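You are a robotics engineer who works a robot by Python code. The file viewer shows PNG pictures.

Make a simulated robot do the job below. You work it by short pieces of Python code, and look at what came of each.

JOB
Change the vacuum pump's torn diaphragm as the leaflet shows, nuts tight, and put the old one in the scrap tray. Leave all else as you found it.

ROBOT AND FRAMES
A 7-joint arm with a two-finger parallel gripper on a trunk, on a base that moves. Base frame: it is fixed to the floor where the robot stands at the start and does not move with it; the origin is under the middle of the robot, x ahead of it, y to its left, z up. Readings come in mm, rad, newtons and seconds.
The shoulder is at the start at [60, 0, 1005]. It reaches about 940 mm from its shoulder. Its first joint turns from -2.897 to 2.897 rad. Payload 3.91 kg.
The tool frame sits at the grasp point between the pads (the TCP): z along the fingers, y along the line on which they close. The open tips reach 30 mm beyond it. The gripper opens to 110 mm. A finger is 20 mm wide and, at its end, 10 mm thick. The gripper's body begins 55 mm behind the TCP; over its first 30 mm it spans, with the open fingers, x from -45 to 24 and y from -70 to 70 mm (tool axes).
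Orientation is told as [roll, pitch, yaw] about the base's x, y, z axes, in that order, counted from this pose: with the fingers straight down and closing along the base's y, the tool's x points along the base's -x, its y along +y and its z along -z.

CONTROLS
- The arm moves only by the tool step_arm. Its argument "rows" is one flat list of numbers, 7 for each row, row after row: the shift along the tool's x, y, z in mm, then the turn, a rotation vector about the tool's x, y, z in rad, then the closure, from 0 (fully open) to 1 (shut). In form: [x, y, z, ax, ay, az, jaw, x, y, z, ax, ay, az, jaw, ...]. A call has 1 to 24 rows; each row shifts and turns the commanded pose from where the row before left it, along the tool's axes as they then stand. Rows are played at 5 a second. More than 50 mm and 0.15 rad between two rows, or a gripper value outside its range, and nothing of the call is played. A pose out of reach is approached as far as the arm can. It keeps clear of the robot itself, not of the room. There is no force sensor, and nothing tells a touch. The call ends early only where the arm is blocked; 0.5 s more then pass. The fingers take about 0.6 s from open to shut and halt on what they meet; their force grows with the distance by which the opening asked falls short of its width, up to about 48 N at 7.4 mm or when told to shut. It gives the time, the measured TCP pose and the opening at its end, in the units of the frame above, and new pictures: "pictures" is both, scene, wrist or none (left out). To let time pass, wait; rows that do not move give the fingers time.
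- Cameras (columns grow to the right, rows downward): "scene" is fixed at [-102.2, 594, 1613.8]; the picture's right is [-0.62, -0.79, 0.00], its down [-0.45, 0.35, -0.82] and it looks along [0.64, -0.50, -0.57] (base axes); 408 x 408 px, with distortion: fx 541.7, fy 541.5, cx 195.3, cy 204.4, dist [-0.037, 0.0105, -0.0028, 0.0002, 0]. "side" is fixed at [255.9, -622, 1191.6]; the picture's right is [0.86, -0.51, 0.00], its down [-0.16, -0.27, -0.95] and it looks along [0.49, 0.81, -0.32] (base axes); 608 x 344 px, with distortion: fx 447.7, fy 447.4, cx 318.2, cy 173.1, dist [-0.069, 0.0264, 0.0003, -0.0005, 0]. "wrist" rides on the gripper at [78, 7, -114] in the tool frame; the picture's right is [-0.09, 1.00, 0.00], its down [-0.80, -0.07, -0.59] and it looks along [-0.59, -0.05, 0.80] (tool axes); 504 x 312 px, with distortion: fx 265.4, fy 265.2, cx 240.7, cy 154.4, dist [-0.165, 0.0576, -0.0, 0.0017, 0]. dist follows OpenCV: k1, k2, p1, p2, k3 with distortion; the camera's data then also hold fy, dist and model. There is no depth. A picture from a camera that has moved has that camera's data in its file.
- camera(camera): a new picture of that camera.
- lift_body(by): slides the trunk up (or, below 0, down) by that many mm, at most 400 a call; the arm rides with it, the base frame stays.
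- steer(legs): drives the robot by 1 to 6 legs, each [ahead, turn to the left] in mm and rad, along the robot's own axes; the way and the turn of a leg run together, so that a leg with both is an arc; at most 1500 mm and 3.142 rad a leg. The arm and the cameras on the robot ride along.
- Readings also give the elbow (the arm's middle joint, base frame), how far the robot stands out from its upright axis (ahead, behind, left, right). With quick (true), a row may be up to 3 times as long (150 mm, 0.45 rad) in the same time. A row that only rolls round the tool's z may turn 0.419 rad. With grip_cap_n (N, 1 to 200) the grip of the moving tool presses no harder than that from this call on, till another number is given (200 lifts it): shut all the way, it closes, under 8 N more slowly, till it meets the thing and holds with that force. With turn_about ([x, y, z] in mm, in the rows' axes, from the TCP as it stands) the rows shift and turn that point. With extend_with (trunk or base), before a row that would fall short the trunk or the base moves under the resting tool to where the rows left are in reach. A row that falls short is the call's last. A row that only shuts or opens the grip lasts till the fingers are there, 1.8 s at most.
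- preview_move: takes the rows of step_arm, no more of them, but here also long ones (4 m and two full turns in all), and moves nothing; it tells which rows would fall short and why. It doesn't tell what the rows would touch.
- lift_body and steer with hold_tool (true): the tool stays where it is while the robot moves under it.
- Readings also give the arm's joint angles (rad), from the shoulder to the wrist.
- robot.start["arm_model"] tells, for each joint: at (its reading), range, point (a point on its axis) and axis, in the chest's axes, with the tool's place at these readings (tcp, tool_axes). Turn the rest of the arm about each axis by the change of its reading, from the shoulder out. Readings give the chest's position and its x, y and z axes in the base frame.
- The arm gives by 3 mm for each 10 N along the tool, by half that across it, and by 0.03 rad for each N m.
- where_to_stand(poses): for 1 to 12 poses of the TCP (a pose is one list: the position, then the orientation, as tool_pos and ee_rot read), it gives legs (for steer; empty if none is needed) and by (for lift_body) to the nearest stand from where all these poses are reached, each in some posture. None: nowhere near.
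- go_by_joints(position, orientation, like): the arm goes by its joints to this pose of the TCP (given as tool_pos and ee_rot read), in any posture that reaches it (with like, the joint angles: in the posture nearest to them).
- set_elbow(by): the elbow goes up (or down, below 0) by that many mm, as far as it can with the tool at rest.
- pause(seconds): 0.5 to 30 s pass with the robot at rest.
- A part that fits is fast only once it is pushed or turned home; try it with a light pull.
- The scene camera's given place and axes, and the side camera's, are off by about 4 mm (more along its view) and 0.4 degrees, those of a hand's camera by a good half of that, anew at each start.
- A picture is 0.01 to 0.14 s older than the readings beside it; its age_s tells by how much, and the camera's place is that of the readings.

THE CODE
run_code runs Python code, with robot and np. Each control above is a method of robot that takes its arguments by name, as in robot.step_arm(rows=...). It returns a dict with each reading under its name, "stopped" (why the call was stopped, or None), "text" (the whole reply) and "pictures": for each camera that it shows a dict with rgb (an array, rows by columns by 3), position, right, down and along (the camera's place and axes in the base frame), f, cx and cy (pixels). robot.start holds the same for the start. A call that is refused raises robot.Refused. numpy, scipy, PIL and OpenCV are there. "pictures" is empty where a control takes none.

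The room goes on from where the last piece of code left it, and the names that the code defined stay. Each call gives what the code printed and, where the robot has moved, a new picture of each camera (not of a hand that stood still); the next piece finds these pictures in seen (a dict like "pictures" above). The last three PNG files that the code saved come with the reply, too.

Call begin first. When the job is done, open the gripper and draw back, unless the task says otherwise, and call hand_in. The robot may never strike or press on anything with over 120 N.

Request:
begin()

```text
The code runs in /workdir/runs/start0.
clock: 0.0
tool_pos: [406.1, -64.0, 984.3]
ee_rot: [-0.001, 0.001, -0.001]
width: 109.9
joint angles: [0.185, 0.054, 0.002, 2.204, 0.0, 0.883, -0.185]
elbow: [116.3, -10.3, 1383.0]
trunk travel left (down, up): [-450.0, 160.0]
robot x, y, heading: [-1.7, 1.1, -0.003]
stands out: [458.0, 250.0, 258.0, 258.0]
chest position: [-0.4, -0.8, 1004.8]
chest axes: [[1.0, 0.0, 0.0], [0.0, 1.0, -0.0001], [0.0, 0.0001, 1.0]]
at 0 s; pictures: scene, wrist, side
```

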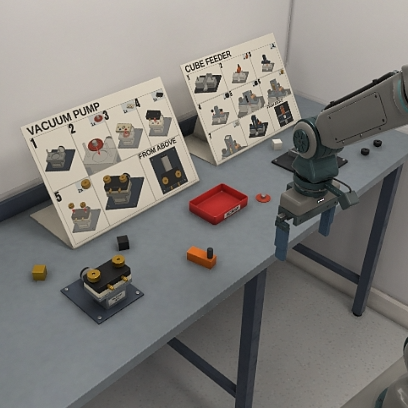

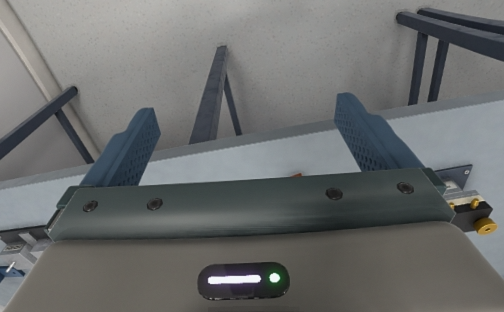

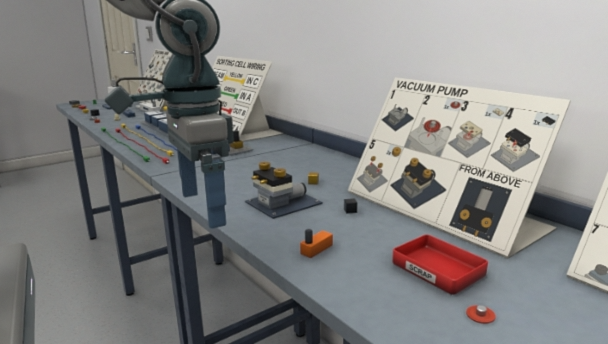

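```python
from PIL import Image
import cv2, json
print(robot.start.keys())
for k,v in robot.start.items():
    if k not in('pictures','text'): print(k,v)
for k,p in robot.start['pictures'].items():
    print(k,{a:(b if a!='rgb' else b.shape) for a,b in p.items()})
def save(p,name,box=None,s=3):
    im=Image.fromarray(p['rgb'] if isinstance(p,dict) else p)
    if box: im=im.crop(box)
    im=im.resize((int(im.width*s),int(im.height*s)),Image.LANCZOS); im.save(name)
P=robot.start['pictures']
save(P['scene'],'a.png',None,3)
save(P['side'],'b.png',(340,60,590,270),5)
save(P['side'],'c.png',(220,140,520,340),4)
```

```text
dict_keys(['stopped', 'text', 'clock', 'tool_pos', 'ee_rot', 'width', 'joint angles', 'elbow', 'trunk travel left (down, up)', 'robot x, y, heading', 'stands out', 'chest position', 'chest axes', 'pictures', 'arm_model'])
stopped None
clock 0.0
tool_pos [406.1, -64.0, 984.3]
ee_rot [-0.001, 0.001, -0.001]
width 109.9
joint angles [0.185, 0.054, 0.002, 2.204, 0.0, 0.883, -0.185]
elbow [116.3, -10.3, 1383.0]
trunk travel left (down, up) [-450.0, 160.0]
robot x, y, heading [-1.7, 1.1, -0.003]
stands out [458.0, 250.0, 258.0, 258.0]
chest position [-0.4, -0.8, 1004.8]
chest axes [[1.0, 0.0, 0.0], [0.0, 1.0, -0.0001], [0.0, 0.0001, 1.0]]
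arm_model {'at': [0.1857, 0.05393, 0.00122, 2.20453, -0.00017, 0.88314, -0.18431], 'range': [[-2.86234, 2.86234], [-1.46608, 2.05949], [-2.56563, 2.56563], [0.03491, 2.56563], [-2.86234, 2.86234], [-2.00713, 2.00713], [-3.00197, 3.00197]], 'point': [[60.0, 0.0, -159.9], [60.0, -0.1, 0.1], [66.0, -1.2, 113.9], [117.2, -10.8, 377.5], [225.9, -31.1, 335.6], [406.7, -64.8, 184.5], [406.7, -64.8, 114.5]], 'axis': [[0.0, 0.0001, -1.0], [0.1846, 0.9828, 0.0001], [0.053, -0.01, 0.9985], [0.1834, 0.983, 0.0001], [0.7597, -0.1417, -0.6347], [0.1833, 0.9831, 0.0], [0.0, 0.0, -1.0]], 'slides': [False, False, False, False, False, False, False], 'tcp': [406.7, -64.8, -20.5], 'tool_axes': [[-1.0, 0.0, 0.0], [0.0, 1.0, 0.0], [0.0, 0.0, -1.0]]}
scene {'position': array([-102.2,  594. , 1613.8]), 'right': array([-0.6158, -0.7879,  0.    ]), 'down': array([-0.4528,  0.3539, -0.8184]), 'along': array([ 0.6448, -0.5039, -0.5747]), 'f': 541.7, 'cx': 195.3, 'cy': 204.4, 'fy': 541.5, 'dist': array([-0.037 ,  0.0105, -0.0028,  0.0002,  0.    ]), 'model': 'radial', 'age_s': 0.113, 'rgb': (408, 408, 3)}
wrist {'position': array([ 330.6,  -56.8, 1098.7]), 'right': array([8.990e-02, 9.959e-01, 8.000e-04]), 'down': array([ 0.8011, -0.0727,  0.5941]), 'along': array([ 0.5918, -0.0527, -0.8044]), 'f': 265.4, 'cx': 240.7, 'cy': 154.4, 'fy': 265.2, 'dist': array([-0.165 ,  0.0576, -0.    ,  0.0017,  0.    ]), 'model': 'radial', 'age_s': 0.029, 'rgb': (312, 504, 3)}
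side {'position': array([ 255.9, -622. , 1191.6]), 'right': array([ 0.8577, -0.5142,  0.    ]), 'down': array([-0.1634, -0.2725, -0.9482]), 'along': array([ 0.4875,  0.8132, -0.3178]), 'f': 447.7, 'cx': 318.2, 'cy': 173.1, 'fy': 447.4, 'dist': array([-0.069 ,  0.0264,  0.0003, -0.0005,  0.    ]), 'model': 'radial', 'age_s': 0.113, 'rgb': (344, 608, 3)}
at 0 s; pictures: a.png, b.png, c.png
```

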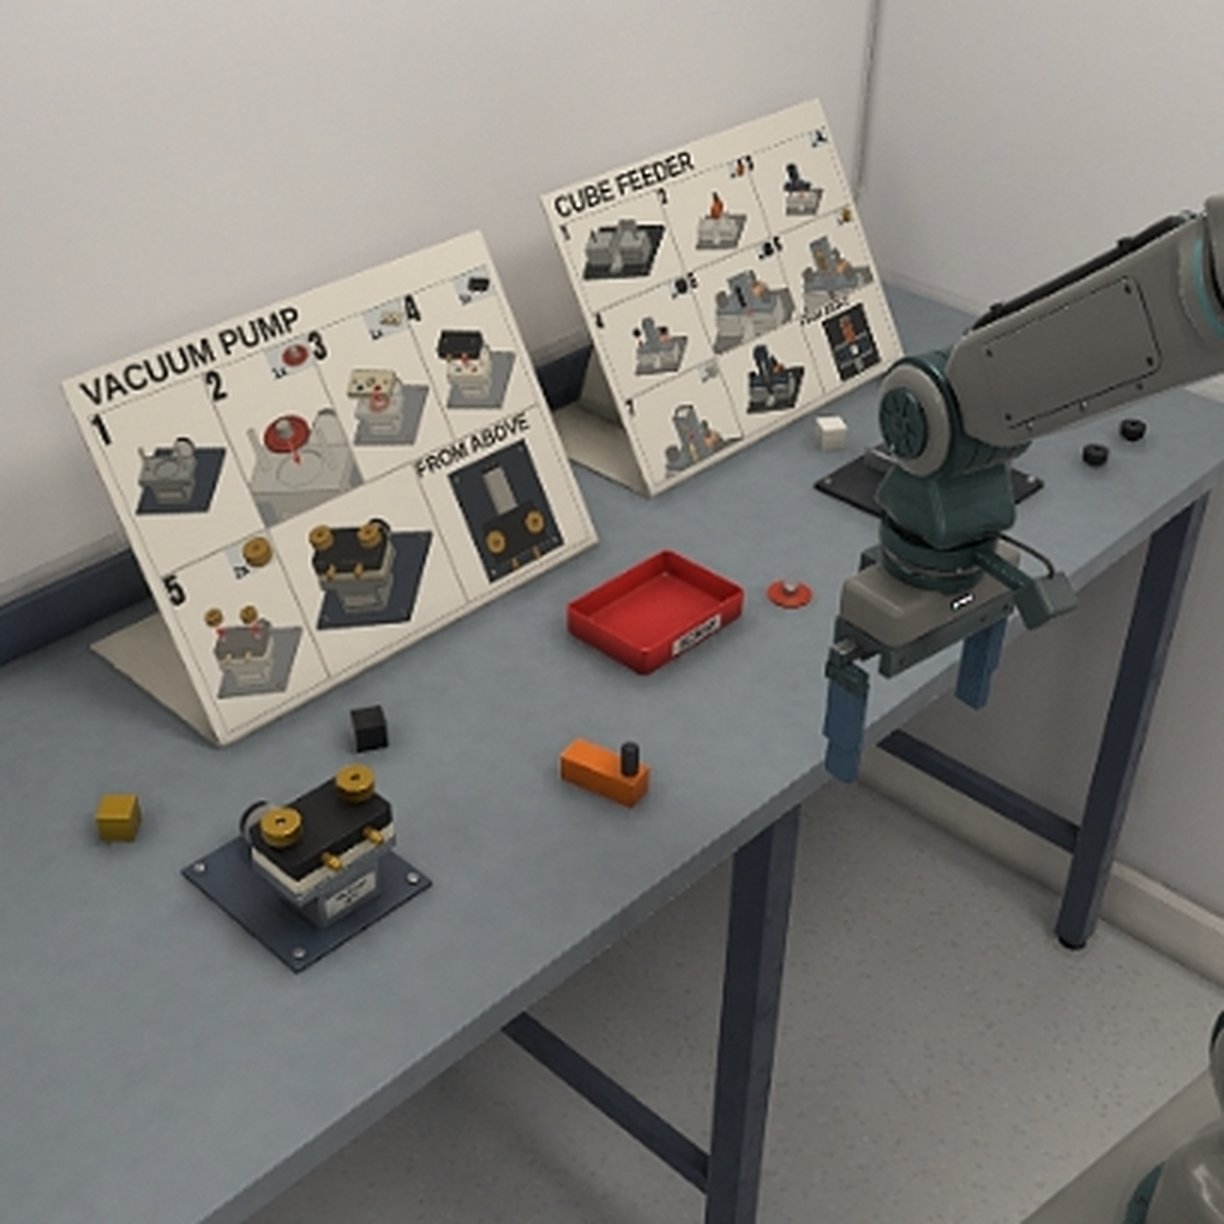

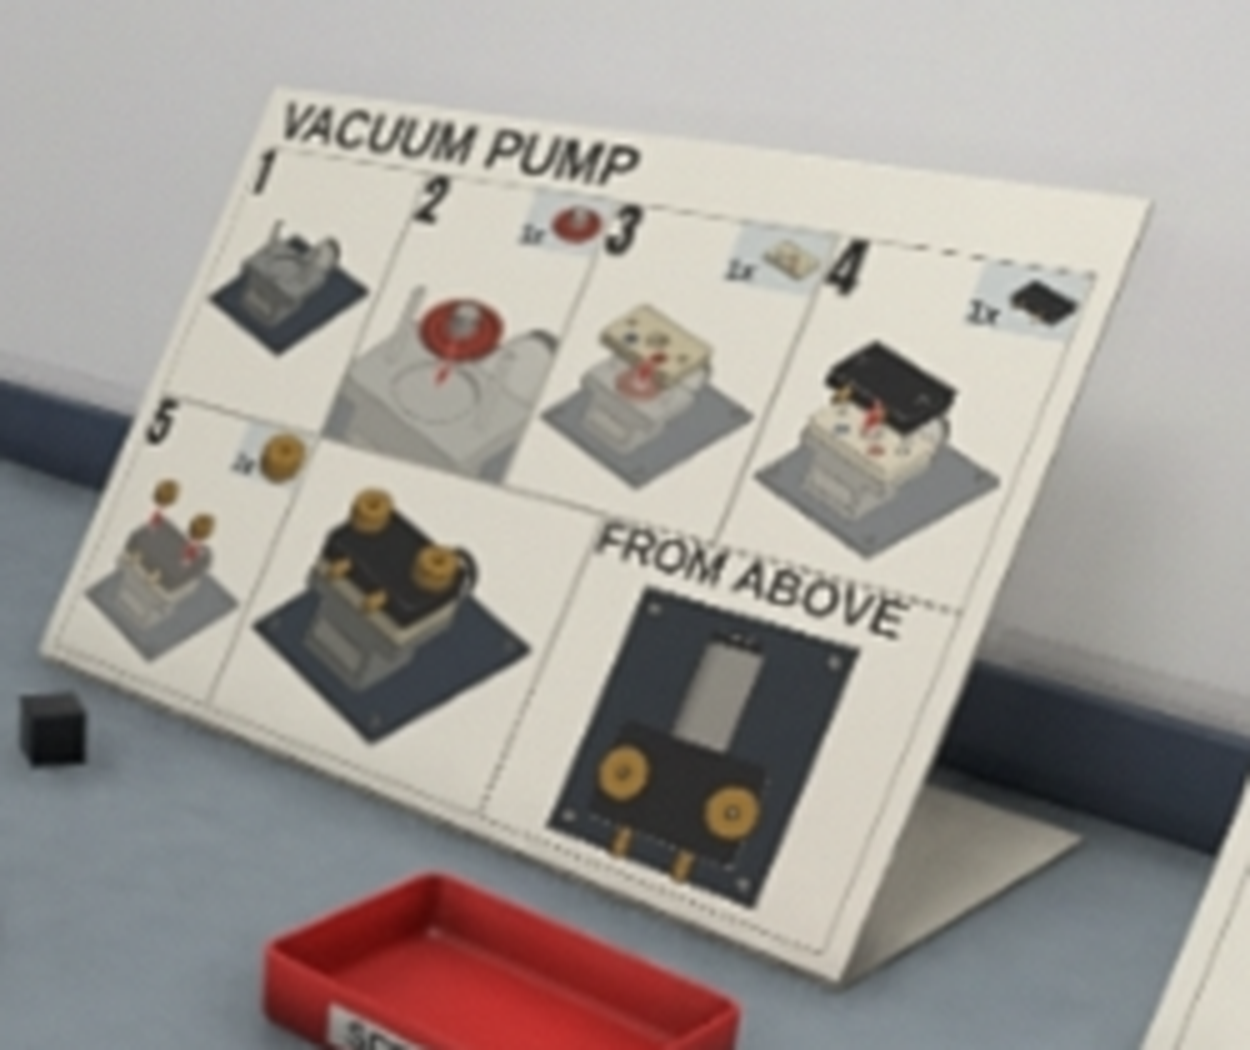

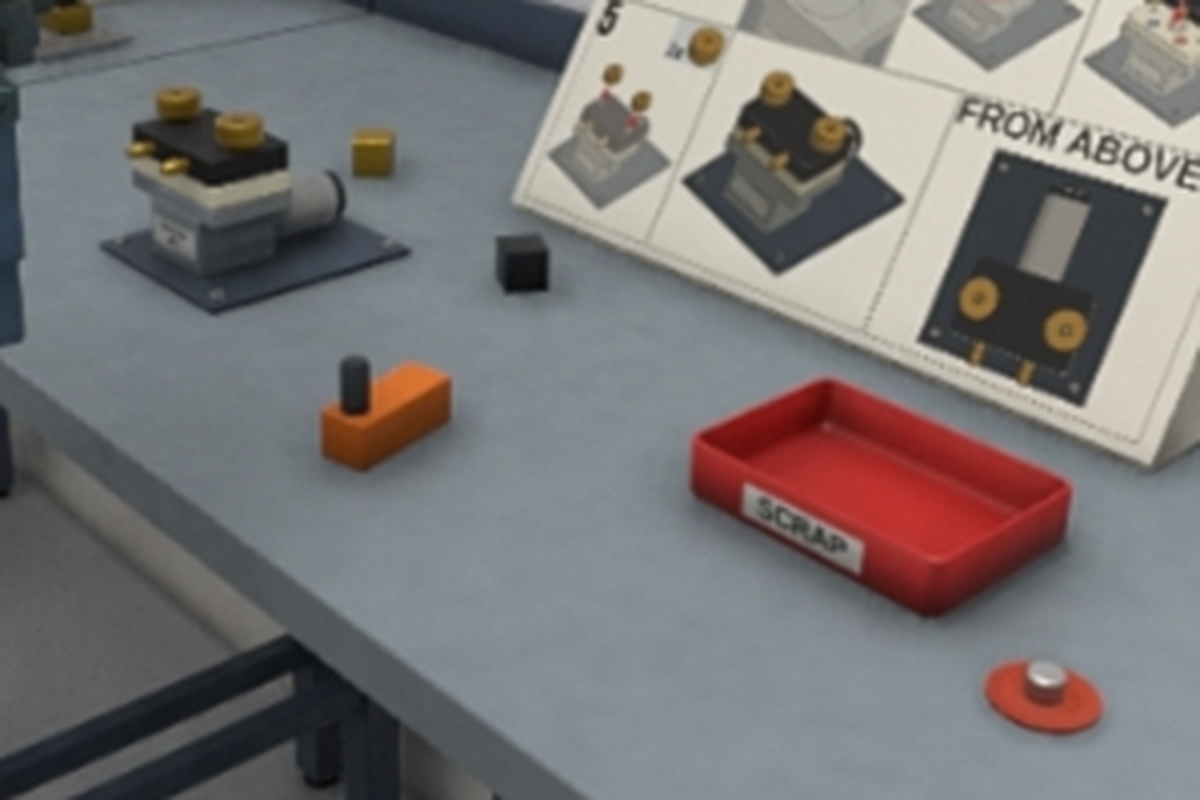

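```python
from scipy.spatial.transform import Rotation as Rot
def K(p): return np.array([[p['f'],0,p['cx']],[0,p['fy'],p['cy']],[0,0,1.]])
def Rc(p): return np.array([p['right'],p['down'],p['along']])
def ray(p,uv):
    n=cv2.undistortPointsIter(np.array([[uv]],float),K(p),np.array(p['dist'],float),None,None,(cv2.TERM_CRITERIA_COUNT|cv2.TERM_CRITERIA_EPS,100,1e-9))[0,0]
    d=Rc(p).T@np.array([n[0],n[1],1.]); return np.array(p['position'],float),d/np.linalg.norm(d)
def proj(p,X):
    X=np.atleast_2d(np.array(X,float))
    c=(X-p['position'])@Rc(p).T
    return cv2.projectPoints(c,np.zeros(3),np.zeros(3),K(p),np.array(p['dist'],float))[0][:,0]
def onz(p,uv,z):
    o,d=ray(p,uv); return o+d*(z-o[2])/d[2]
def tri(obs):
    A=np.zeros((3,3));b=np.zeros(3)
    for p,uv in obs:
        o,d=ray(p,uv);M=np.eye(3)-np.outer(d,d);A+=M;b+=M@o
    X=np.linalg.solve(A,b)
    return X,[np.round(proj(p,X)[0]-uv,1) for p,uv in obs]
np.set_printoptions(precision=1,suppress=True,linewidth=150)
S=P['scene'];D=P['side']
def sc(x,y): return ((x+.5)/3-.5,(y+.5)/3-.5)
def sd(x,y): return (220+(x+.5)/4-.5,140+(y+.5)/4-.5)
for n,a,b in [('nutL',(281,821),(178,96)),('nutR',(355,777),(239,122)),('newdia',(790,587),(1045,670)),('plate fr',(432,882),(214,311)),('plate fl',(297,970),(101,246)),('orange pin',(630,747),(355,360)),('black',(367,714),(522,241)),('yellow',(118,803),(373,136)),('tray fr',(743,594),(932,563)),('tray fl',(643,648),(695,437)),('tray bl',(569,607),(826,380)),('tray br',(665,551),(1070,486)),('leaf br',(598,543),(1152,466)),('leaf bl',(220,745),(513,204))]:
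    print(n,*tri([(S,sc(*a)),(D,sd(*b))]))
print('leaf tl',tri([(S,sc(62,381)),(D,(340+277/5,60+88/5))]))
print('leaf tr',tri([(S,sc(480,231)),(D,(340+1152/5,60+200/5))]))
```

```text
nutL [645.4 264.5 891.9] [array([-0.1, -0.1]), array([-0.1,  0.1])]
nutR [653.2 203.2 892.3] [array([-0.1, -0.1]), array([-0.1,  0.2])]
newdia [ 728.  -281.9  808.4] [array([-0.4, -1. ]), array([-1.2,  1.7])]
plate fr [618.8 170.2 801.6] [array([-0.3, -0.5]), array([-0.4,  0.5])]
plate fl [603.3 287.5 801.7] [array([-0.1, -0.1]), array([-0.1,  0.1])]
orange pin [607.4  -0.1 846. ] [array([-0.3, -0.6]), array([-0.6,  0.7])]
black [781.8 120.3 825.5] [array([-0.1, -0.2]), array([-0.1,  0.2])]
yellow [803.8 318.6 825.3] [array([-0.,  0.]), array([-0. ,  0.1])]
tray fr [ 728.9 -225.7  823.2] [array([-0.3, -0.8]), array([-0.8,  1.2])]
tray fl [ 716.1 -103.6  826.1] [array([-0.1, -0.2]), array([-0.2,  0.3])]
tray bl [802.  -92.8 825.6] [array([-0.2, -0.5]), array([-0.4,  0.7])]
tray br [ 820.5 -215.4  824.3] [array([-0.2, -0.5]), array([-0.6,  0.8])]
leaf br [ 897.7 -199.5  802. ] [array([-0.3, -1.1]), array([-1. ,  1.5])]
leaf bl [843.9 218.3 803.2] [array([-0.1, -0.1]), array([-0.1,  0.2])]
leaf tl (array([ 990.2,  234.5, 1065.8]), [array([-0.1, -0.4]), array([-0.2,  0.3])])
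leaf tr (array([1044.5, -181.3, 1064.4]), [array([-0. , -1.1]), array([-0.8,  1.4])])
at 0 s; pictures: none, as the robot has not moved
```

```python
print(onz(S,sc(200,1223),800),onz(S,sc(825,765),800))
R0=np.diag([-1.,1,-1])
def RM(rpy): return Rot.from_euler('xyz',rpy).as_matrix()@R0
def RPY(R): return Rot.from_matrix(R@R0).as_euler('xyz')
st={'r':robot.start,'jaw':0.0}
def upd(r,reset=False):
    st['r']=r
    if reset or r['stopped']:
        st['p']=np.array(r['tool_pos'],float); st['R']=RM(r['ee_rot'])
    return r
upd(robot.start,True)
def show(r=None):
    r=r or st['r']
    print('t',r['clock'],'pos',r['tool_pos'],'rot',r['ee_rot'],'w',r['width'],'stop',r['stopped'],'q',r['joint angles'],'| cmd',np.round(st['p'],1),np.round(RPY(st['R']),3).tolist())
def mkrows(p0,Ra,p1,Rb,jaw,step=40,astep=0.14):
    rv=Rot.from_matrix(Ra.T@Rb).as_rotvec()
    n=int(max(1,np.ceil(np.linalg.norm(p1-p0)/step),np.ceil(np.linalg.norm(rv)/astep)))
    rows=[];R=Ra.copy();dR=Rot.from_rotvec(rv/n).as_matrix()
    for i in range(n):
        rows.append(list(R.T@((p1-p0)/n))+list(rv/n)+[jaw]);R=R@dR
    return rows
def play(rows,**kw):
    r=None
    for i in range(0,len(rows),24):
        ch=rows[i:i+24]
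        r=robot.step_arm(rows=[float(x) for row in ch for x in row],**kw)
        for row in ch:
            st['p']=st['p']+st['R']@np.array(row[:3]); st['R']=st['R']@Rot.from_rotvec(row[3:6]).as_matrix(); st['jaw']=row[6]
        upd(r)
        if r['stopped']:
            print('STOPPED',r['text']);break
    return r
def goto(p=None,rpy=None,jaw=None,step=40,astep=0.14,**kw):
    p=st['p'] if p is None else np.array(p,float)
    R=st['R'] if rpy is None else (RM(rpy) if np.size(rpy)==3 else rpy)
    jaw=st['jaw'] if jaw is None else jaw
    return play(mkrows(st['p'],st['R'],p,R,jaw,step,astep),**kw)
def J(w): return float(np.clip(1-w/110.,0,1))
def cam(c):
    r=robot.camera(camera=c); return r['pictures'][c]
r=upd(robot.steer(legs=[[120,0]]),True); print(r['text'])
```

```text
[469.3 428.  800. ] [ 538.4 -139.4  800. ]
clock: 1.4
tool_pos: [526.9, -65.0, 984.2]
ee_rot: [-0.001, 0.001, -0.001]
width: 109.9
joint angles: [0.185, 0.054, 0.002, 2.204, 0.0, 0.883, -0.185]
elbow: [234.4, -13.8, 1383.1]
trunk travel left (down, up): [-450.0, 160.0]
robot x, y, heading: [120.5, 0.3, -0.0]
stands out: [459.0, 250.0, 258.0, 258.0]
chest position: [119.0, -0.5, 1005.1]
chest axes: [[1.0, 0.0001, -0.0005], [-0.0001, 1.0, -0.0001], [0.0005, 0.0001, 1.0]]
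at 1 s; pictures: scene, wrist, side
```

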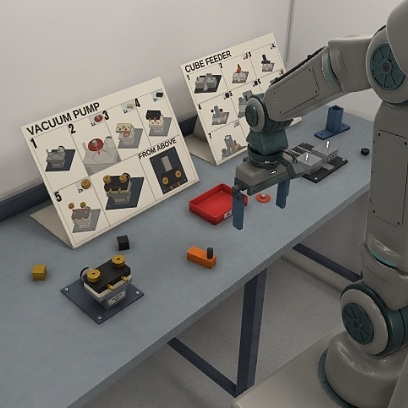

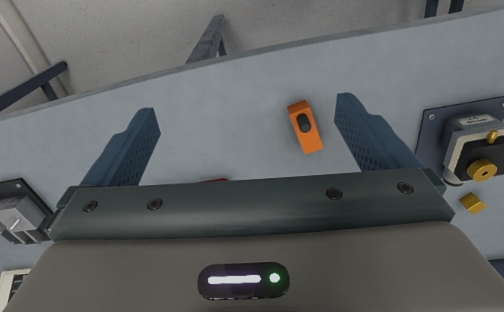

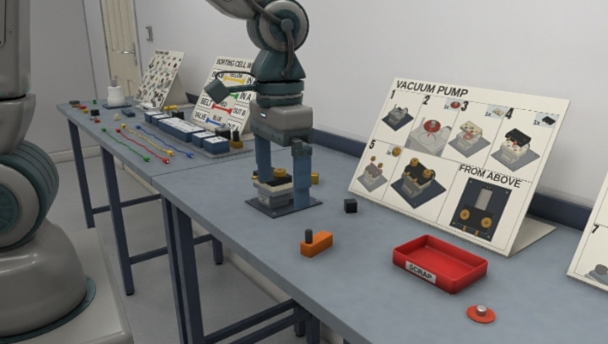

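```python
goto([700,0,1080],[0,-0.7,0.13]);
goto([870,10,1055]);show()
w=cam('wrist')
def rot180(p): return np.ascontiguousarray(p['rgb'][::-1,::-1])
save(rot180(w),'a.png',(0,110,504,312),3)
```

```text
t 4.5 pos [868.1, 13.9, 1053.9] rot [0.0, -0.696, 0.133] w 109.9 stop None q [0.028, 0.522, 0.03, 1.454, 0.166, 0.48, -0.264] | cmd [ 870.   10. 1055.] [-0.0, -0.7, 0.13]
at 4 s; pictures: scene, wrist, side, a.png
```

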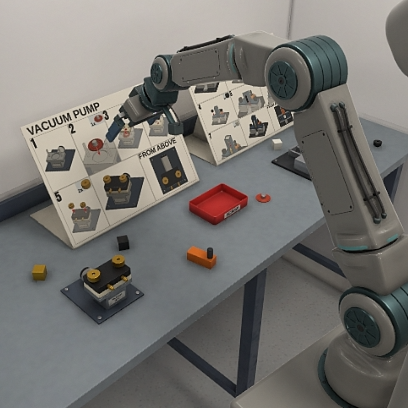

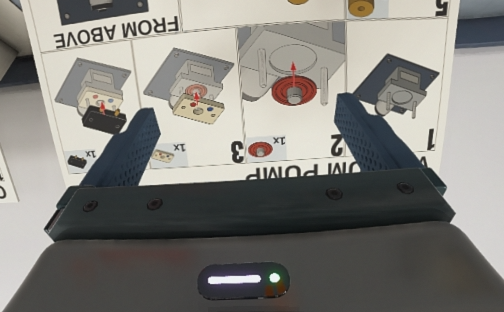

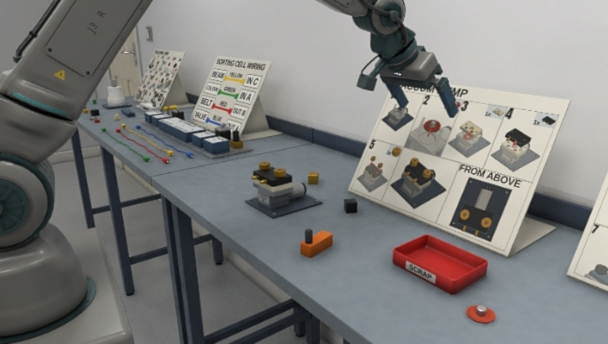

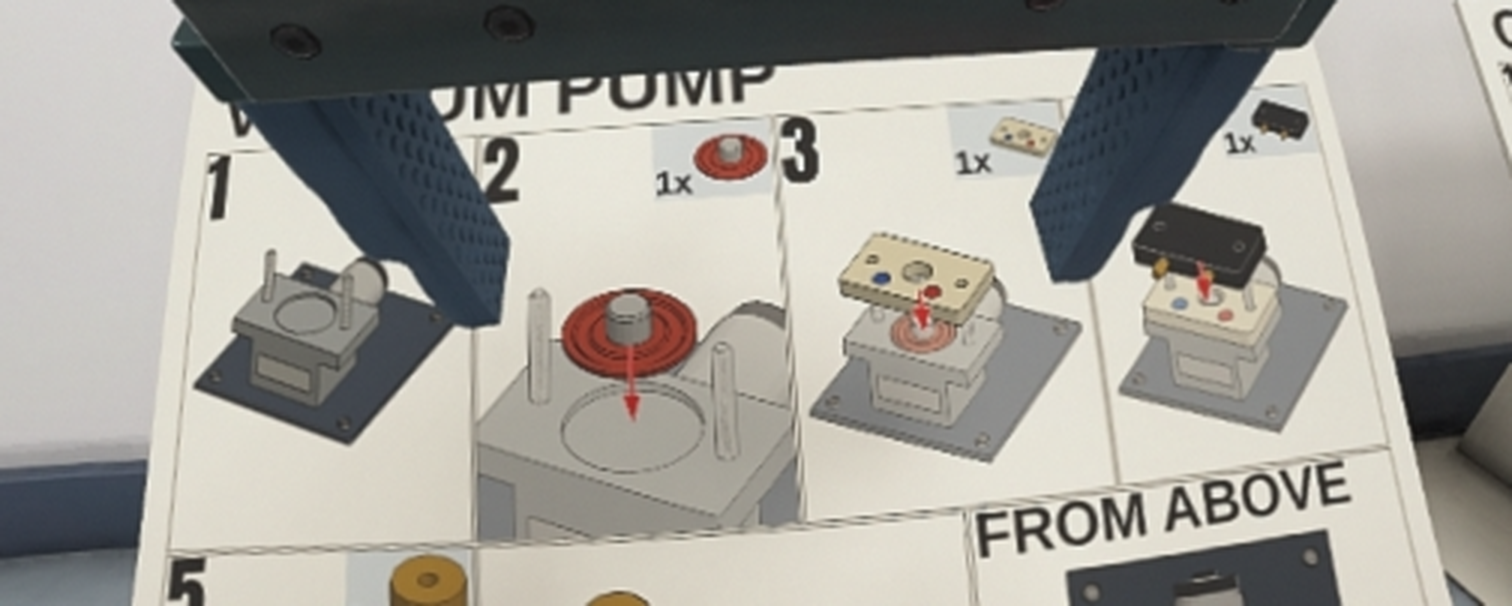

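```python
goto([820,5,950]);show()
w=cam('wrist')
save(rot180(w),'a.png',(0,110,504,312),3)
```

```text
t 5.5 pos [816.0, 8.7, 950.5] rot [0.0, -0.7, 0.135] w 109.9 stop None q [0.133, 0.529, 0.15, 1.784, 0.215, 0.145, -0.367] | cmd [820.   5. 950.] [-0.0, -0.7, 0.13]
at 5 s; pictures: scene, wrist, side, a.png
```

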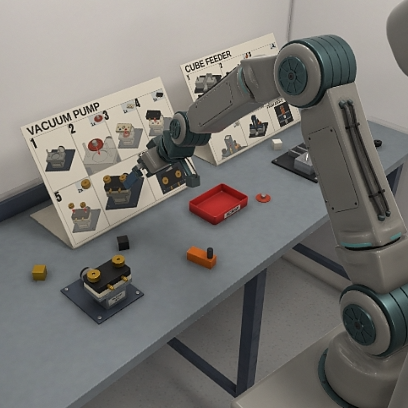

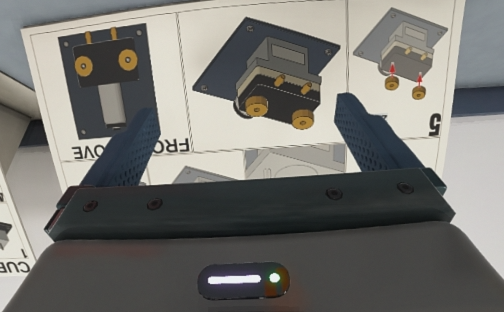

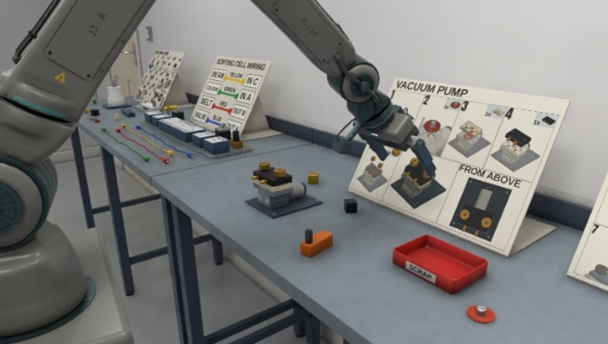

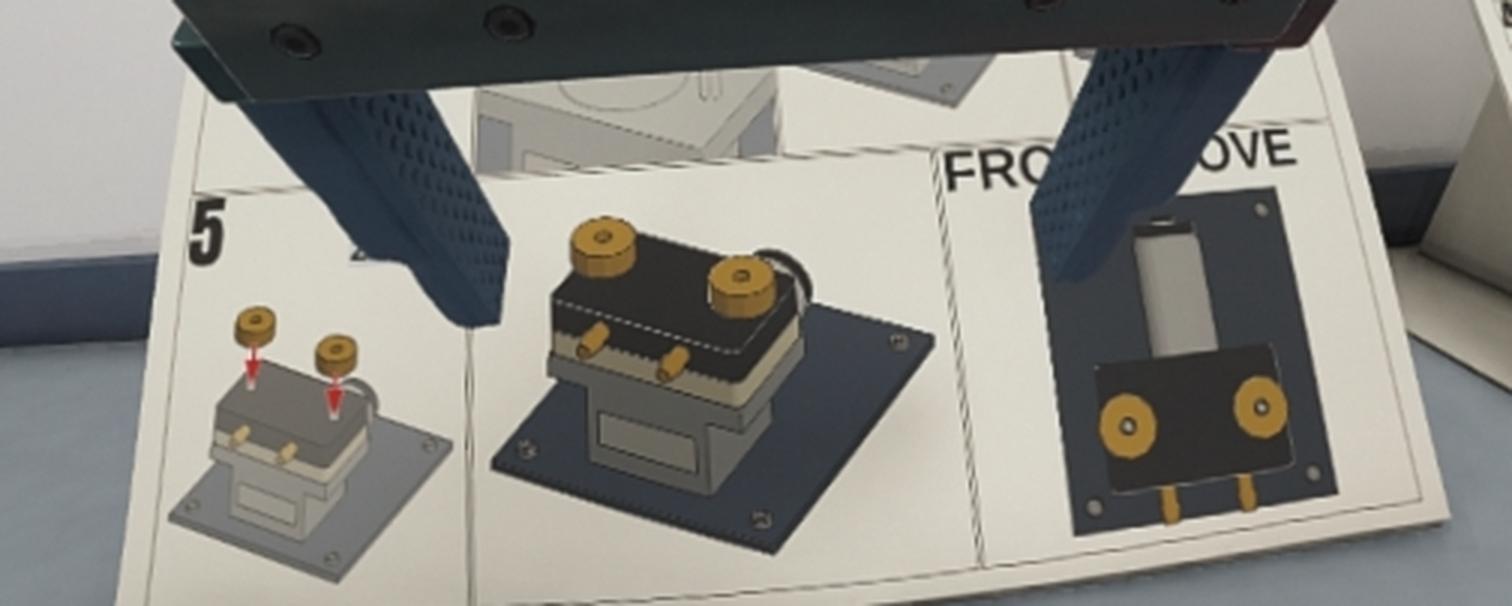

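```python
goto([720,5,1030],[0,-0.3,0.13]);show()
goto([660,234,985],[0,0,0.13]);show()
w=cam('wrist');V=[w]
save(rot180(w),'a.png',(100,120,404,312),4)
print({a:b for a,b in w.items() if a!='rgb'})
```

```text
t 6.7 pos [718.4, 5.2, 1031.3] rot [0.0, -0.303, 0.135] w 109.9 stop None q [-0.024, 0.305, -0.037, 1.751, 0.075, 0.787, -0.188] | cmd [ 720.    5. 1030.] [-0.0, -0.3, 0.13]
t 8.5 pos [661.6, 233.4, 984.9] rot [0.0, 0.003, 0.132] w 109.9 stop None q [-0.421, 0.483, 0.042, 1.585, -0.019, 1.077, 0.337] | cmd [660. 234. 985.] [0.0, 0.0, 0.13]
{'position': array([ 583.9,  230.6, 1098.8]), 'right': array([-0.,  1.,  0.]), 'down': array([0.8, 0. , 0.6]), 'along': array([ 0.6,  0. , -0.8]), 'f': 265.4, 'cx': 240.7, 'cy': 154.4, 'fy': 265.2, 'dist': array([-0.2,  0.1, -0. ,  0. ,  0. ]), 'model': 'radial', 'age_s': 0.027}
at 8 s; pictures: scene, wrist, side, a.png
```

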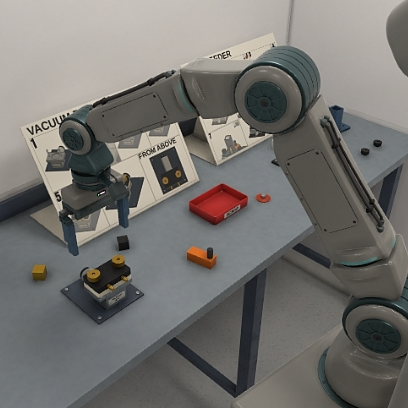

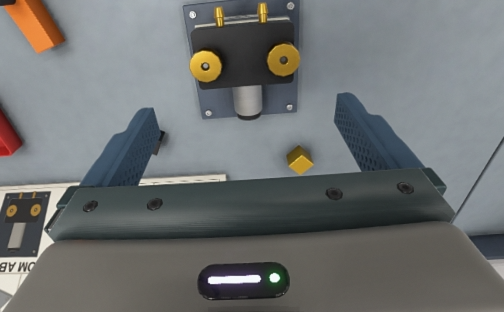

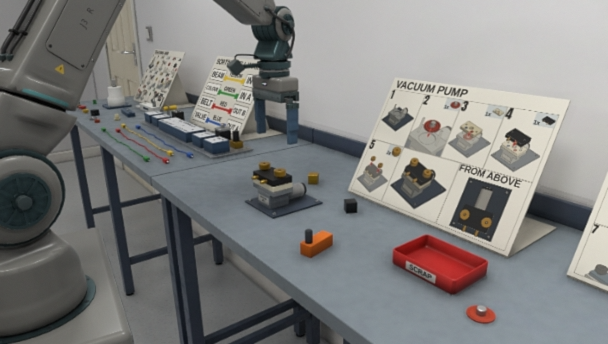

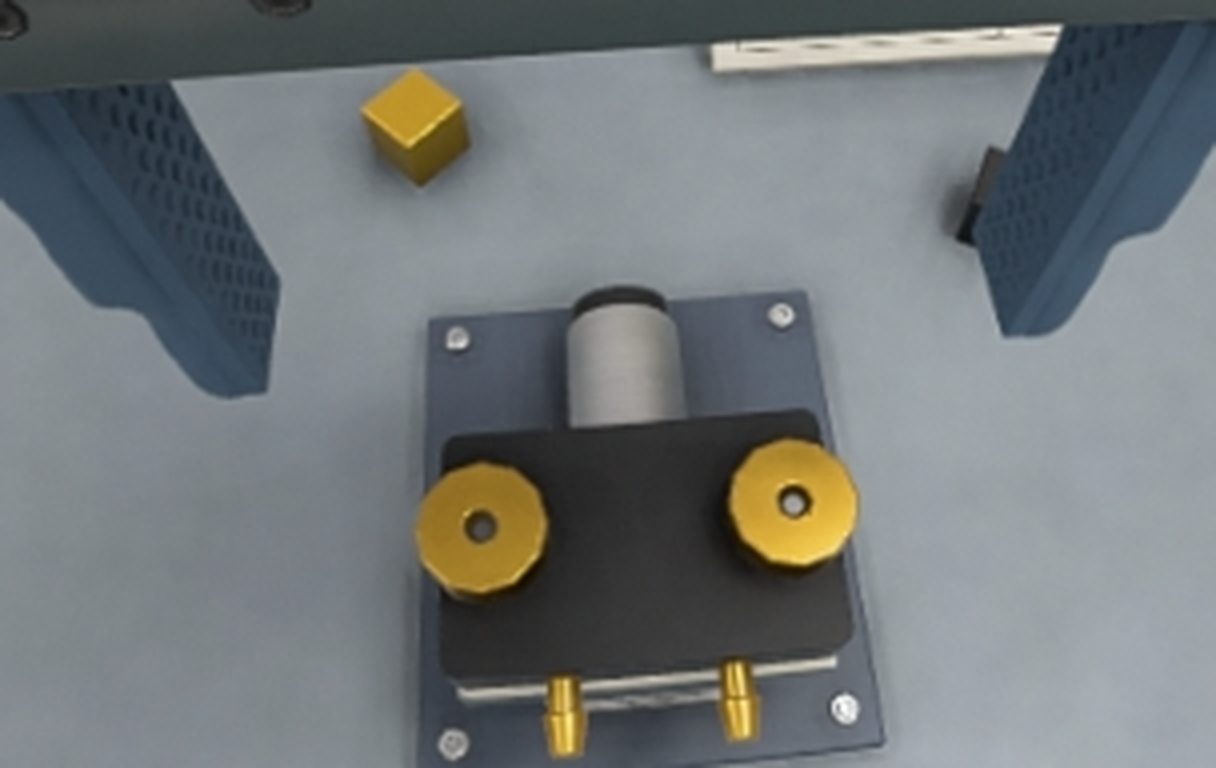

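```python
def snap():
    r=robot.camera(camera='wrist'); w=r['pictures']['wrist']
    rr=r if 'tool_pos' in r else st['r']
    w['tp']=np.array(rr['tool_pos'],float); w['tR']=RM(rr['ee_rot']); w['cp']=st['p'].copy(); w['cR']=st['R'].copy(); w['q']=rr['joint angles']; w['w']=rr['width']
    return w
V=[snap()]
print(robot.camera(camera='wrist')['text'])
for p,y in [([650,234,945],0.13),([650,234,945],0.9),([650,234,945],1.7),([650,234,945],2.5),([650,234,945],3.2),([650,234,975],1.7),([650,234,945],-0.7),([650,234,945],-1.44),([650,234,945],-2.2),([650,234,975],-1.44),([620,234,945],0.13)]:
    goto(p,[0,0,y]);show();V.append(snap())
def sheet(ims,name,cols=3,s=1):
    ims=[Image.fromarray(i) if isinstance(i,np.ndarray) else i for i in ims]
    W,H=int(ims[0].width*s),int(ims[0].height*s)
    o=Image.new('RGB',(W*cols,H*((len(ims)+cols-1)//cols)))
    for k,i in enumerate(ims): o.paste(i.resize((W,H),Image.LANCZOS),(k%cols*W,k//cols*H))
    o.save(name)
sheet([v['rgb'][:200,100:400] for v in V],'a.png',3,1.7)
```

```text
taken
t 9.4 pos [648.2, 233.1, 944.8] rot [0.002, 0.002, 0.132] w 109.9 stop None q [-0.428, 0.504, 0.044, 1.677, -0.023, 0.962, 0.347] | cmd [650. 234. 945.] [0.0, 0.0, 0.13]
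t 10.9 pos [648.3, 233.9, 946.8] rot [0.001, 0.002, 0.901] w 109.9 stop None q [-0.304, 0.511, 0.215, 1.677, -0.127, 0.97, -0.337] | cmd [650. 234. 945.] [0.0, 0.0, 0.9]
t 12.5 pos [648.7, 234.2, 947.3] rot [0.001, 0.003, 1.703] w 109.9 stop None q [-0.175, 0.532, 0.394, 1.672, -0.239, 0.988, -1.047] | cmd [650. 234. 945.] [0.0, 0.0, 1.7]
t 14.1 pos [647.9, 234.5, 944.7] rot [-0.002, 0.0, 2.502] w 109.9 stop None q [-0.042, 0.567, 0.579, 1.679, -0.356, 1.0, -1.756] | cmd [650. 234. 945.] [0.0, 0.0, 2.5]
t 15.6 pos [647.3, 234.2, 946.2] rot [0.003, 0.001, -3.084] w 109.9 stop None q [0.065, 0.611, 0.742, 1.681, -0.468, 1.033, -2.367] | cmd [650. 234. 945.] [0.0, 0.0, -3.083]
t 18.2 pos [648.9, 234.0, 974.7] rot [-0.003, 0.0, 1.701] w 109.9 stop None q [-0.154, 0.496, 0.419, 1.646, -0.227, 1.045, -1.059] | cmd [650. 234. 975.] [0.0, 0.0, 1.7]
t 22.2 pos [649.3, 233.5, 945.1] rot [-0.004, 0.003, -0.698] w 109.9 stop None q [-0.539, 0.508, -0.105, 1.676, 0.063, 0.965, 1.108] | cmd [650. 234. 945.] [0.0, 0.0, -0.7]
t 23.7 pos [648.9, 234.7, 945.9] rot [-0.003, 0.005, -1.441] w 109.9 stop None q [-0.661, 0.517, -0.271, 1.677, 0.164, 0.972, 1.772] | cmd [650. 234. 945.] [0.0, 0.0, -1.44]
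t 25.4 pos [648.0, 234.7, 944.8] rot [0.001, 0.0, -2.2] w 109.9 stop None q [-0.787, 0.539, -0.443, 1.681, 0.269, 0.981, 2.45] | cmd [650. 234. 945.] [0.0, 0.0, -2.2]
t 26.9 pos [646.3, 234.5, 972.8] rot [-0.002, 0.005, -1.437] w 109.9 stop None q [-0.67, 0.478, -0.281, 1.651, 0.155, 1.033, 1.777] | cmd [650. 234. 975.] [0.0, 0.0, -1.44]
t 29.7 pos [618.0, 234.7, 943.3] rot [0.0, -0.002, 0.136] w 109.9 stop None q [-0.442, 0.442, 0.061, 1.784, -0.033, 0.915, 0.38] | cmd [620. 234. 945.] [0.0, 0.0, 0.13]
at 30 s; pictures: scene, wrist, side, a.png
```

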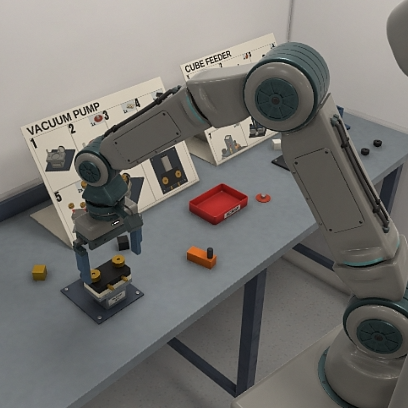

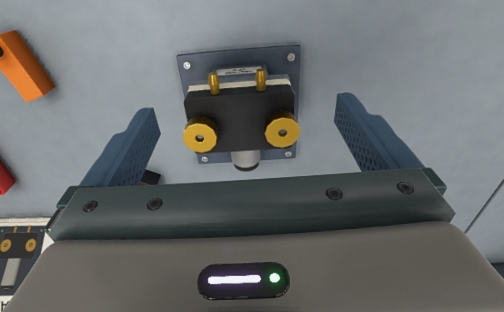

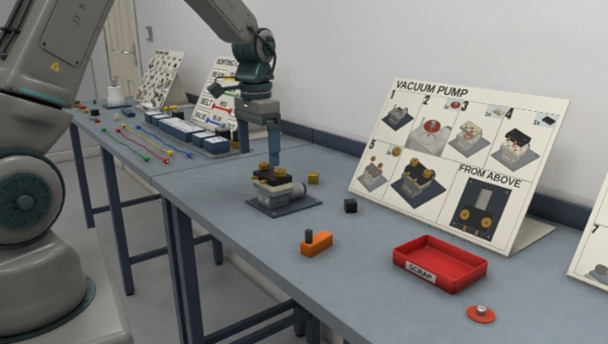

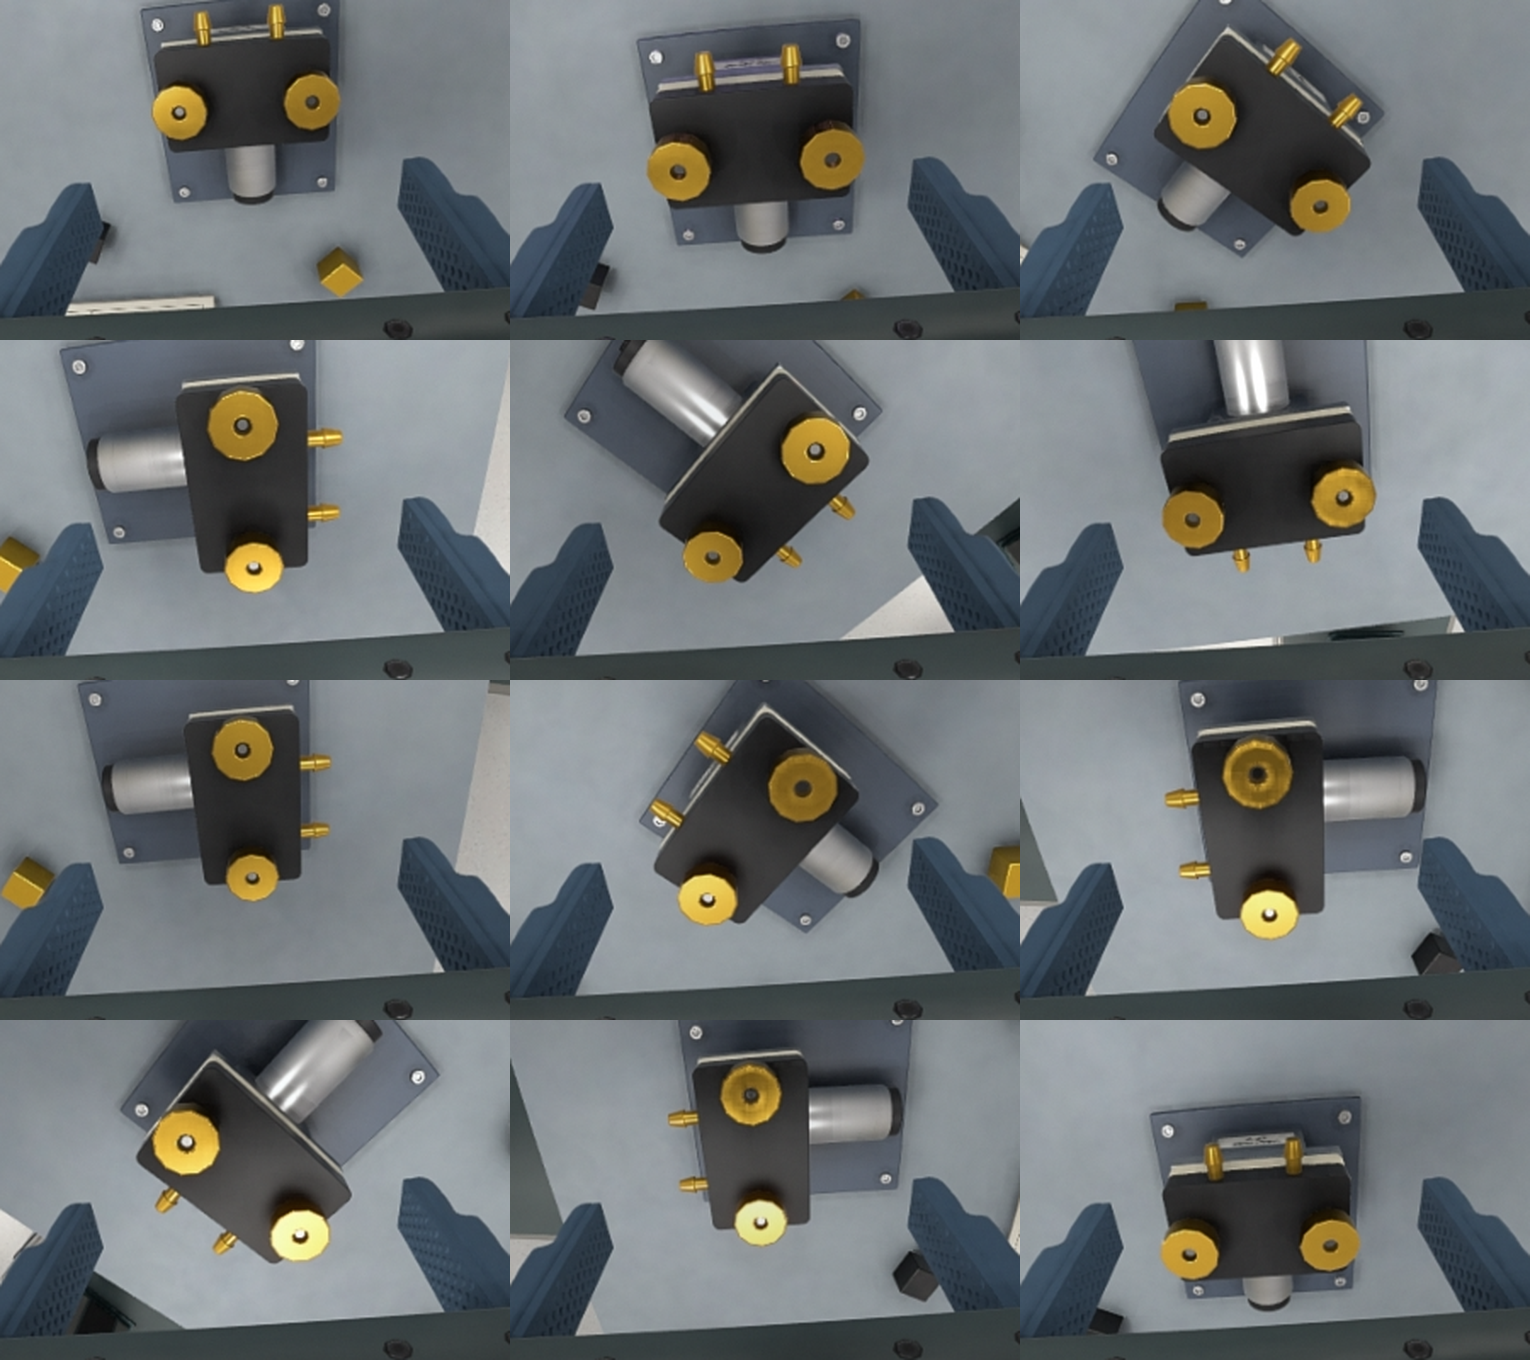

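```python
# sheet coords (tile 510x340, scale 1.7, crop x0=100)
raw={0:dict(nR=(179,113),nL=(312,102),sFR=(157,25),sFL=(323,9),sBR=(184,192),sBL=(322,182)),
1:dict(nR=(678,171),nL=(832,160),sFR=(656,57),sFL=(843,40),sBR=(688,235),sBL=(839,225)),
2:dict(nR=(1202,115),nL=(1320,206),sFL=(1364,117),sBR=(1112,159),sBL=(1240,245)),
3:dict(nR=(242,425),nL=(254,568),sBR=(79,367),sBL=(119,532)),
4:dict(nR=(815,450),nL=(712,557),sFR=(860,413),sBL=(584,416)),
5:dict(nR=(1343,497),nL=(1192,520)),
6:dict(nR=(242,749),nL=(252,878),sBR=(95,699),sBL=(129,853)),
7:dict(nR=(708,899),nL=(803,789),sBR=(805,920),sBL=(918,808)),
8:dict(nR=(1269,915),nL=(1257,774),sFL=(1198,700),sBR=(1406,857)),
9:dict(nR=(300,1235),nL=(186,1141),sFL=(141,1110),sBR=(418,1077)),
10:dict(nR=(761,1223),nL=(751,1094),sFL=(696,1032),sBR=(885,1179)),
11:dict(nR=(1189,1254),nL=(1330,1246),sFR=(1168,1131),sFL=(1344,1116),sBR=(1198,1291),sBL=(1340,1281))}
def refine_hole(img,uv,r=7.5):
    im=cv2.resize(img,None,fx=4,fy=4,interpolation=cv2.INTER_CUBIC).astype(float)
    y=im[...,0]-im[...,2]
    c=(np.array(uv)+.5)*4-.5
    Y,X=np.mgrid[:im.shape[0],:im.shape[1]]
    for it in range(3):
        d=np.hypot(X-c[0],Y-c[1])/4
        ref=np.median(y[(d>6.5)&(d<9)])
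        m=(d<r)&(y<0.62*ref)
        c=np.array([X[m].mean(),Y[m].mean()])
    return (c+.5)/4-.5
def refine_bright(img,uv,r=6):
    g=cv2.resize(img,None,fx=4,fy=4,interpolation=cv2.INTER_CUBIC).astype(float)[...,0]
    c=(np.array(uv)+.5)*4-.5
    Y,X=np.mgrid[:g.shape[0],:g.shape[1]]
    d=np.hypot(X-c[0],Y-c[1])/4
    ref=np.median(g[(d>5)&(d<7)])
    m=(d<r)&(g>ref+25)
    return (np.array([X[m].mean(),Y[m].mean()])+.5)/4-.5
obs=[]
for i,d in raw.items():
    for n,(x,y) in d.items():
        uv=np.array([(x-i%3*510+.5)/1.7-.5+100,(y-i//3*340+.5)/1.7-.5])
        u2=refine_hole(V[i]['rgb'],uv) if n[0]=='n' else refine_bright(V[i]['rgb'],uv)
        if np.linalg.norm(u2-uv)>1.2: print(i,n,u2-uv); u2=uv
        obs.append((i,n,u2))
# nominal mount
ms=[(v['tR'].T@(v['position']-v['tp']),v['tR'].T@Rc(v).T) for v in V]
mp=np.mean([m[0] for m in ms],0); mR=Rot.from_matrix([m[1] for m in ms]).mean().as_matrix()
print(np.array([m[0] for m in ms]).std(0),mp.round(2).tolist(),mR.round(4).tolist())
from scipy.optimize import least_squares
names=['nR','nL','sFR','sFL','sBR','sBL']
X0=np.array([tri([(V[i],uv) for i,n,uv in obs if n==m])[0] for m in names]);print(X0)
def mkcam(v,p,R,cp,cR):
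    c=dict(v);c['position']=p+R@cp;M=R@cR;c['right'],c['down'],c['along']=M.T;return c
def fit(mode):
    def res(x):
        cp=mp+x[:3];cR=mR@Rot.from_rotvec(x[3:6]).as_matrix();X=x[6:].reshape(-1,3)
        cs=[mkcam(v,*( (v['tp'],v['tR']) if mode=='m' else (v['cp'],v['cR'])),cp,cR) for v in V]
        return np.concatenate([proj(cs[i],X[names.index(n)])[0]-uv for i,n,uv in obs]+[x[:3]/3*.5,x[3:6]/.005*.5])
    s=least_squares(res,np.r_[np.zeros(6),X0.ravel()],x_scale='jac')
    print(mode,'rms',np.sqrt(np.mean(s.fun[:-6]**2)),s.x[:3].round(2).tolist(),s.x[3:6].round(4).tolist());print(s.x[6:].reshape(-1,3));return s
s1=fit('m');s2=fit('c')
```

```text
[1.2 0.8 0.7] [77.51, 6.97, -114.05] [[-0.0889, -0.801, -0.592], [0.996, -0.0717, -0.0525], [-0.0003, -0.5944, 0.8042]]
[[652.4 202.4 887.4]
 [644.3 265.2 887.6]
 [623.8 179.9 799.8]
 [611.5 281.3 801. ]
 [741.2 194.5 800.3]
 [727.7 296.2 799.7]]
m rms 0.6353806713543189 [0.51, -1.87, -0.39] [-0.0023, -0.0041, 0.0067]
[[651.1 201.7 888.5]
 [643.6 264.5 888.5]
 [622.7 178.9 802.6]
 [610.9 280.4 800.7]
 [740.  192.4 801.2]
 [727.1 293.2 802.9]]
c rms 0.5366424163972926 [-3.68, -2.73, 0.0] [-0.0011, 0.0008, -0.008]
[[653.1 203.  896.4]
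 [645.1 262.7 896.4]
 [626.1 180.5 813.4]
 [613.6 276.9 813.5]
 [737.3 195.2 814.4]
 [724.5 291.4 814.1]]
at 30 s; pictures: none, as the robot has not moved
```

```python
AM=robot.start['arm_model']
def FK(q,chest):
    R=np.eye(3);t=np.zeros(3)
    for a,p,ax,qq in zip(AM['at'],AM['point'],AM['axis'],q):
        ax=np.array(ax)/np.linalg.norm(ax);p=np.array(p)
        Rj=Rot.from_rotvec(ax*(qq-a)).as_matrix()
        t=t+R@(p-Rj@p);R=R@Rj
    return R@np.array(AM['tcp'])+t+chest,R@np.array(AM['tool_axes']).T
print(st['r']['text'])
def rv(A,B): return Rot.from_matrix(A@B.T).as_rotvec()*1000
for v in V:
    Rk=Rc(v).T@mR.T; pk=v['position']-Rk@mp
    f,fR=FK(v['q'],np.array([119.5,0,1005]))
    v['kp'],v['kR']=pk,Rk
    print('meas',v['tp']-v['cp'],rv(v['tR'],v['cR']),' cam',pk-v['cp'],rv(Rk,v['cR']),' fk',f-v['cp'],rv(fR,v['cR']))
r=robot.pause(seconds=0.5);print(r['text'])
w=snap();Rk=Rc(w).T@mR.T;print(w['position']-Rk@mp,RPY(Rk).round(4).tolist())
```

```text
clock: 29.7
tool_pos: [618.0, 234.7, 943.3]
ee_rot: [0.0, -0.002, 0.136]
width: 109.9
joint angles: [-0.442, 0.442, 0.061, 1.784, -0.033, 0.915, 0.38]
elbow: [355.9, 86.9, 1335.2]
joints allow a turn about the tool's z of: [3.491, -4.189]
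trunk travel left (down, up): [-450.0, 160.0]
robot x, y, heading: [120.6, 0.3, -0.0]
stands out: [557.0, 250.0, 305.0, 258.0]
chest position: [118.4, -0.6, 1005.3]
chest axes: [[1.0, 0.0001, -0.0001], [-0.0001, 1.0, -0.0002], [0.0001, 0.0002, 1.0]]
meas [ 1.6 -0.6 -0.1] [-0.4  3.   2. ]  cam [ 1.2 -0.3 -0.5] [-0.3  3.7  0.1]  fk [ 0.7 -0.2  0.5] [1.3 3.9 0.4]
meas [-1.8 -0.9 -0.2] [1.7 2.2 2. ]  cam [ 0.5 -0.4 -0.6] [1.8 3.4 0.8]  fk [-0.5 -0.3  0.2] [1.8 1.8 2.8]
meas [-1.7 -0.1  1.8] [-0.9  2.   1. ]  cam [-1.5  0.3  2. ] [-0.8  3.5  2.7]  fk [-1.3  0.2  0.7] [-1.3  2.3  1.7]
meas [-1.3  0.2  2.3] [-3.1  0.6  3. ]  cam [-0.1  0.4  2.2] [-3.9  1.2  1.6]  fk [-0.3  0.3  1.9] [-3.9  1.  -0. ]
meas [-2.1  0.5 -0.3] [ 1.6 -1.2  2. ]  cam [-0.4  0.5 -1.4] [ 2.1 -1.4  0. ]  fk [-0.3 -0.4  0.2] [ 2.  -1.9 -0.5]
meas [-2.7  0.2  1.2] [-2.9 -1.2 -0.8]  cam [-0.2 -0.5  0.4] [ 0.  -0.4  1.1]  fk [-1.2 -0.3  0.7] [ 1.5 -1.6 -1.4]
meas [-1.1  0.  -0.3] [ 0.4 -3.   1. ]  cam [0.  0.8 0.4] [ 0.7 -3.9  1.6]  fk [-0.8 -0.7 -0.1] [ 0.6 -3.   1.3]
meas [-0.7 -0.5  0.1] [-1.1  4.9  2. ]  cam [0.2 0.9 0.3] [-0.3  2.8  2.3]  fk [-0.6 -0.4 -0.7] [-1.   4.   3.2]
meas [-1.1  0.7  0.9] [ 4.6  3.6 -1. ]  cam [-0.9 -0.1  0.5] [1.2 3.4 0.2]  fk [-0.8 -0.2  0.2] [ 1.5  3.1 -1.2]
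meas [-2.   0.7 -0.2] [-0.6 -0.8  0. ]  cam [-1.9  1.8  0.2] [ 1.6 -0.3 -0. ]  fk [-1.2  0.1 -0.3] [ 1.4 -0.8 -1.4]
meas [-3.7  0.5 -2.2] [4.7 2.6 3. ]  cam [-2.6  0.4 -0.9] [4.8 1.6 2.9]  fk [-2.5  0.  -1.2] [5.2 1.  2.5]
meas [-2.   0.7 -1.7] [ 0.3 -2.   6. ]  cam [-1.2  0.5 -1.4] [ 1.3 -1.2  6.7]  fk [-1.4 -0.1 -0.6] [ 0.8 -1.5  7.3]
clock: 30.2
tool_pos: [618.0, 234.8, 943.3]
ee_rot: [-0.001, -0.002, 0.132]
width: 109.9
joint angles: [-0.443, 0.442, 0.059, 1.784, -0.033, 0.915, 0.384]
elbow: [355.9, 86.9, 1335.2]
trunk travel left (down, up): [-450.0, 160.0]
robot x, y, heading: [120.6, 0.3, -0.0]
stands out: [557.0, 250.0, 305.0, 258.0]
chest position: [118.4, -0.6, 1005.3]
chest axes: [[1.0, 0.0001, 0.0], [-0.0001, 1.0, -0.0002], [0.0, 0.0002, 1.0]]
[618.9 235.2 945.2] [0.0002, -0.0019, 0.1353]
at 30 s; pictures: scene, wrist, side
```

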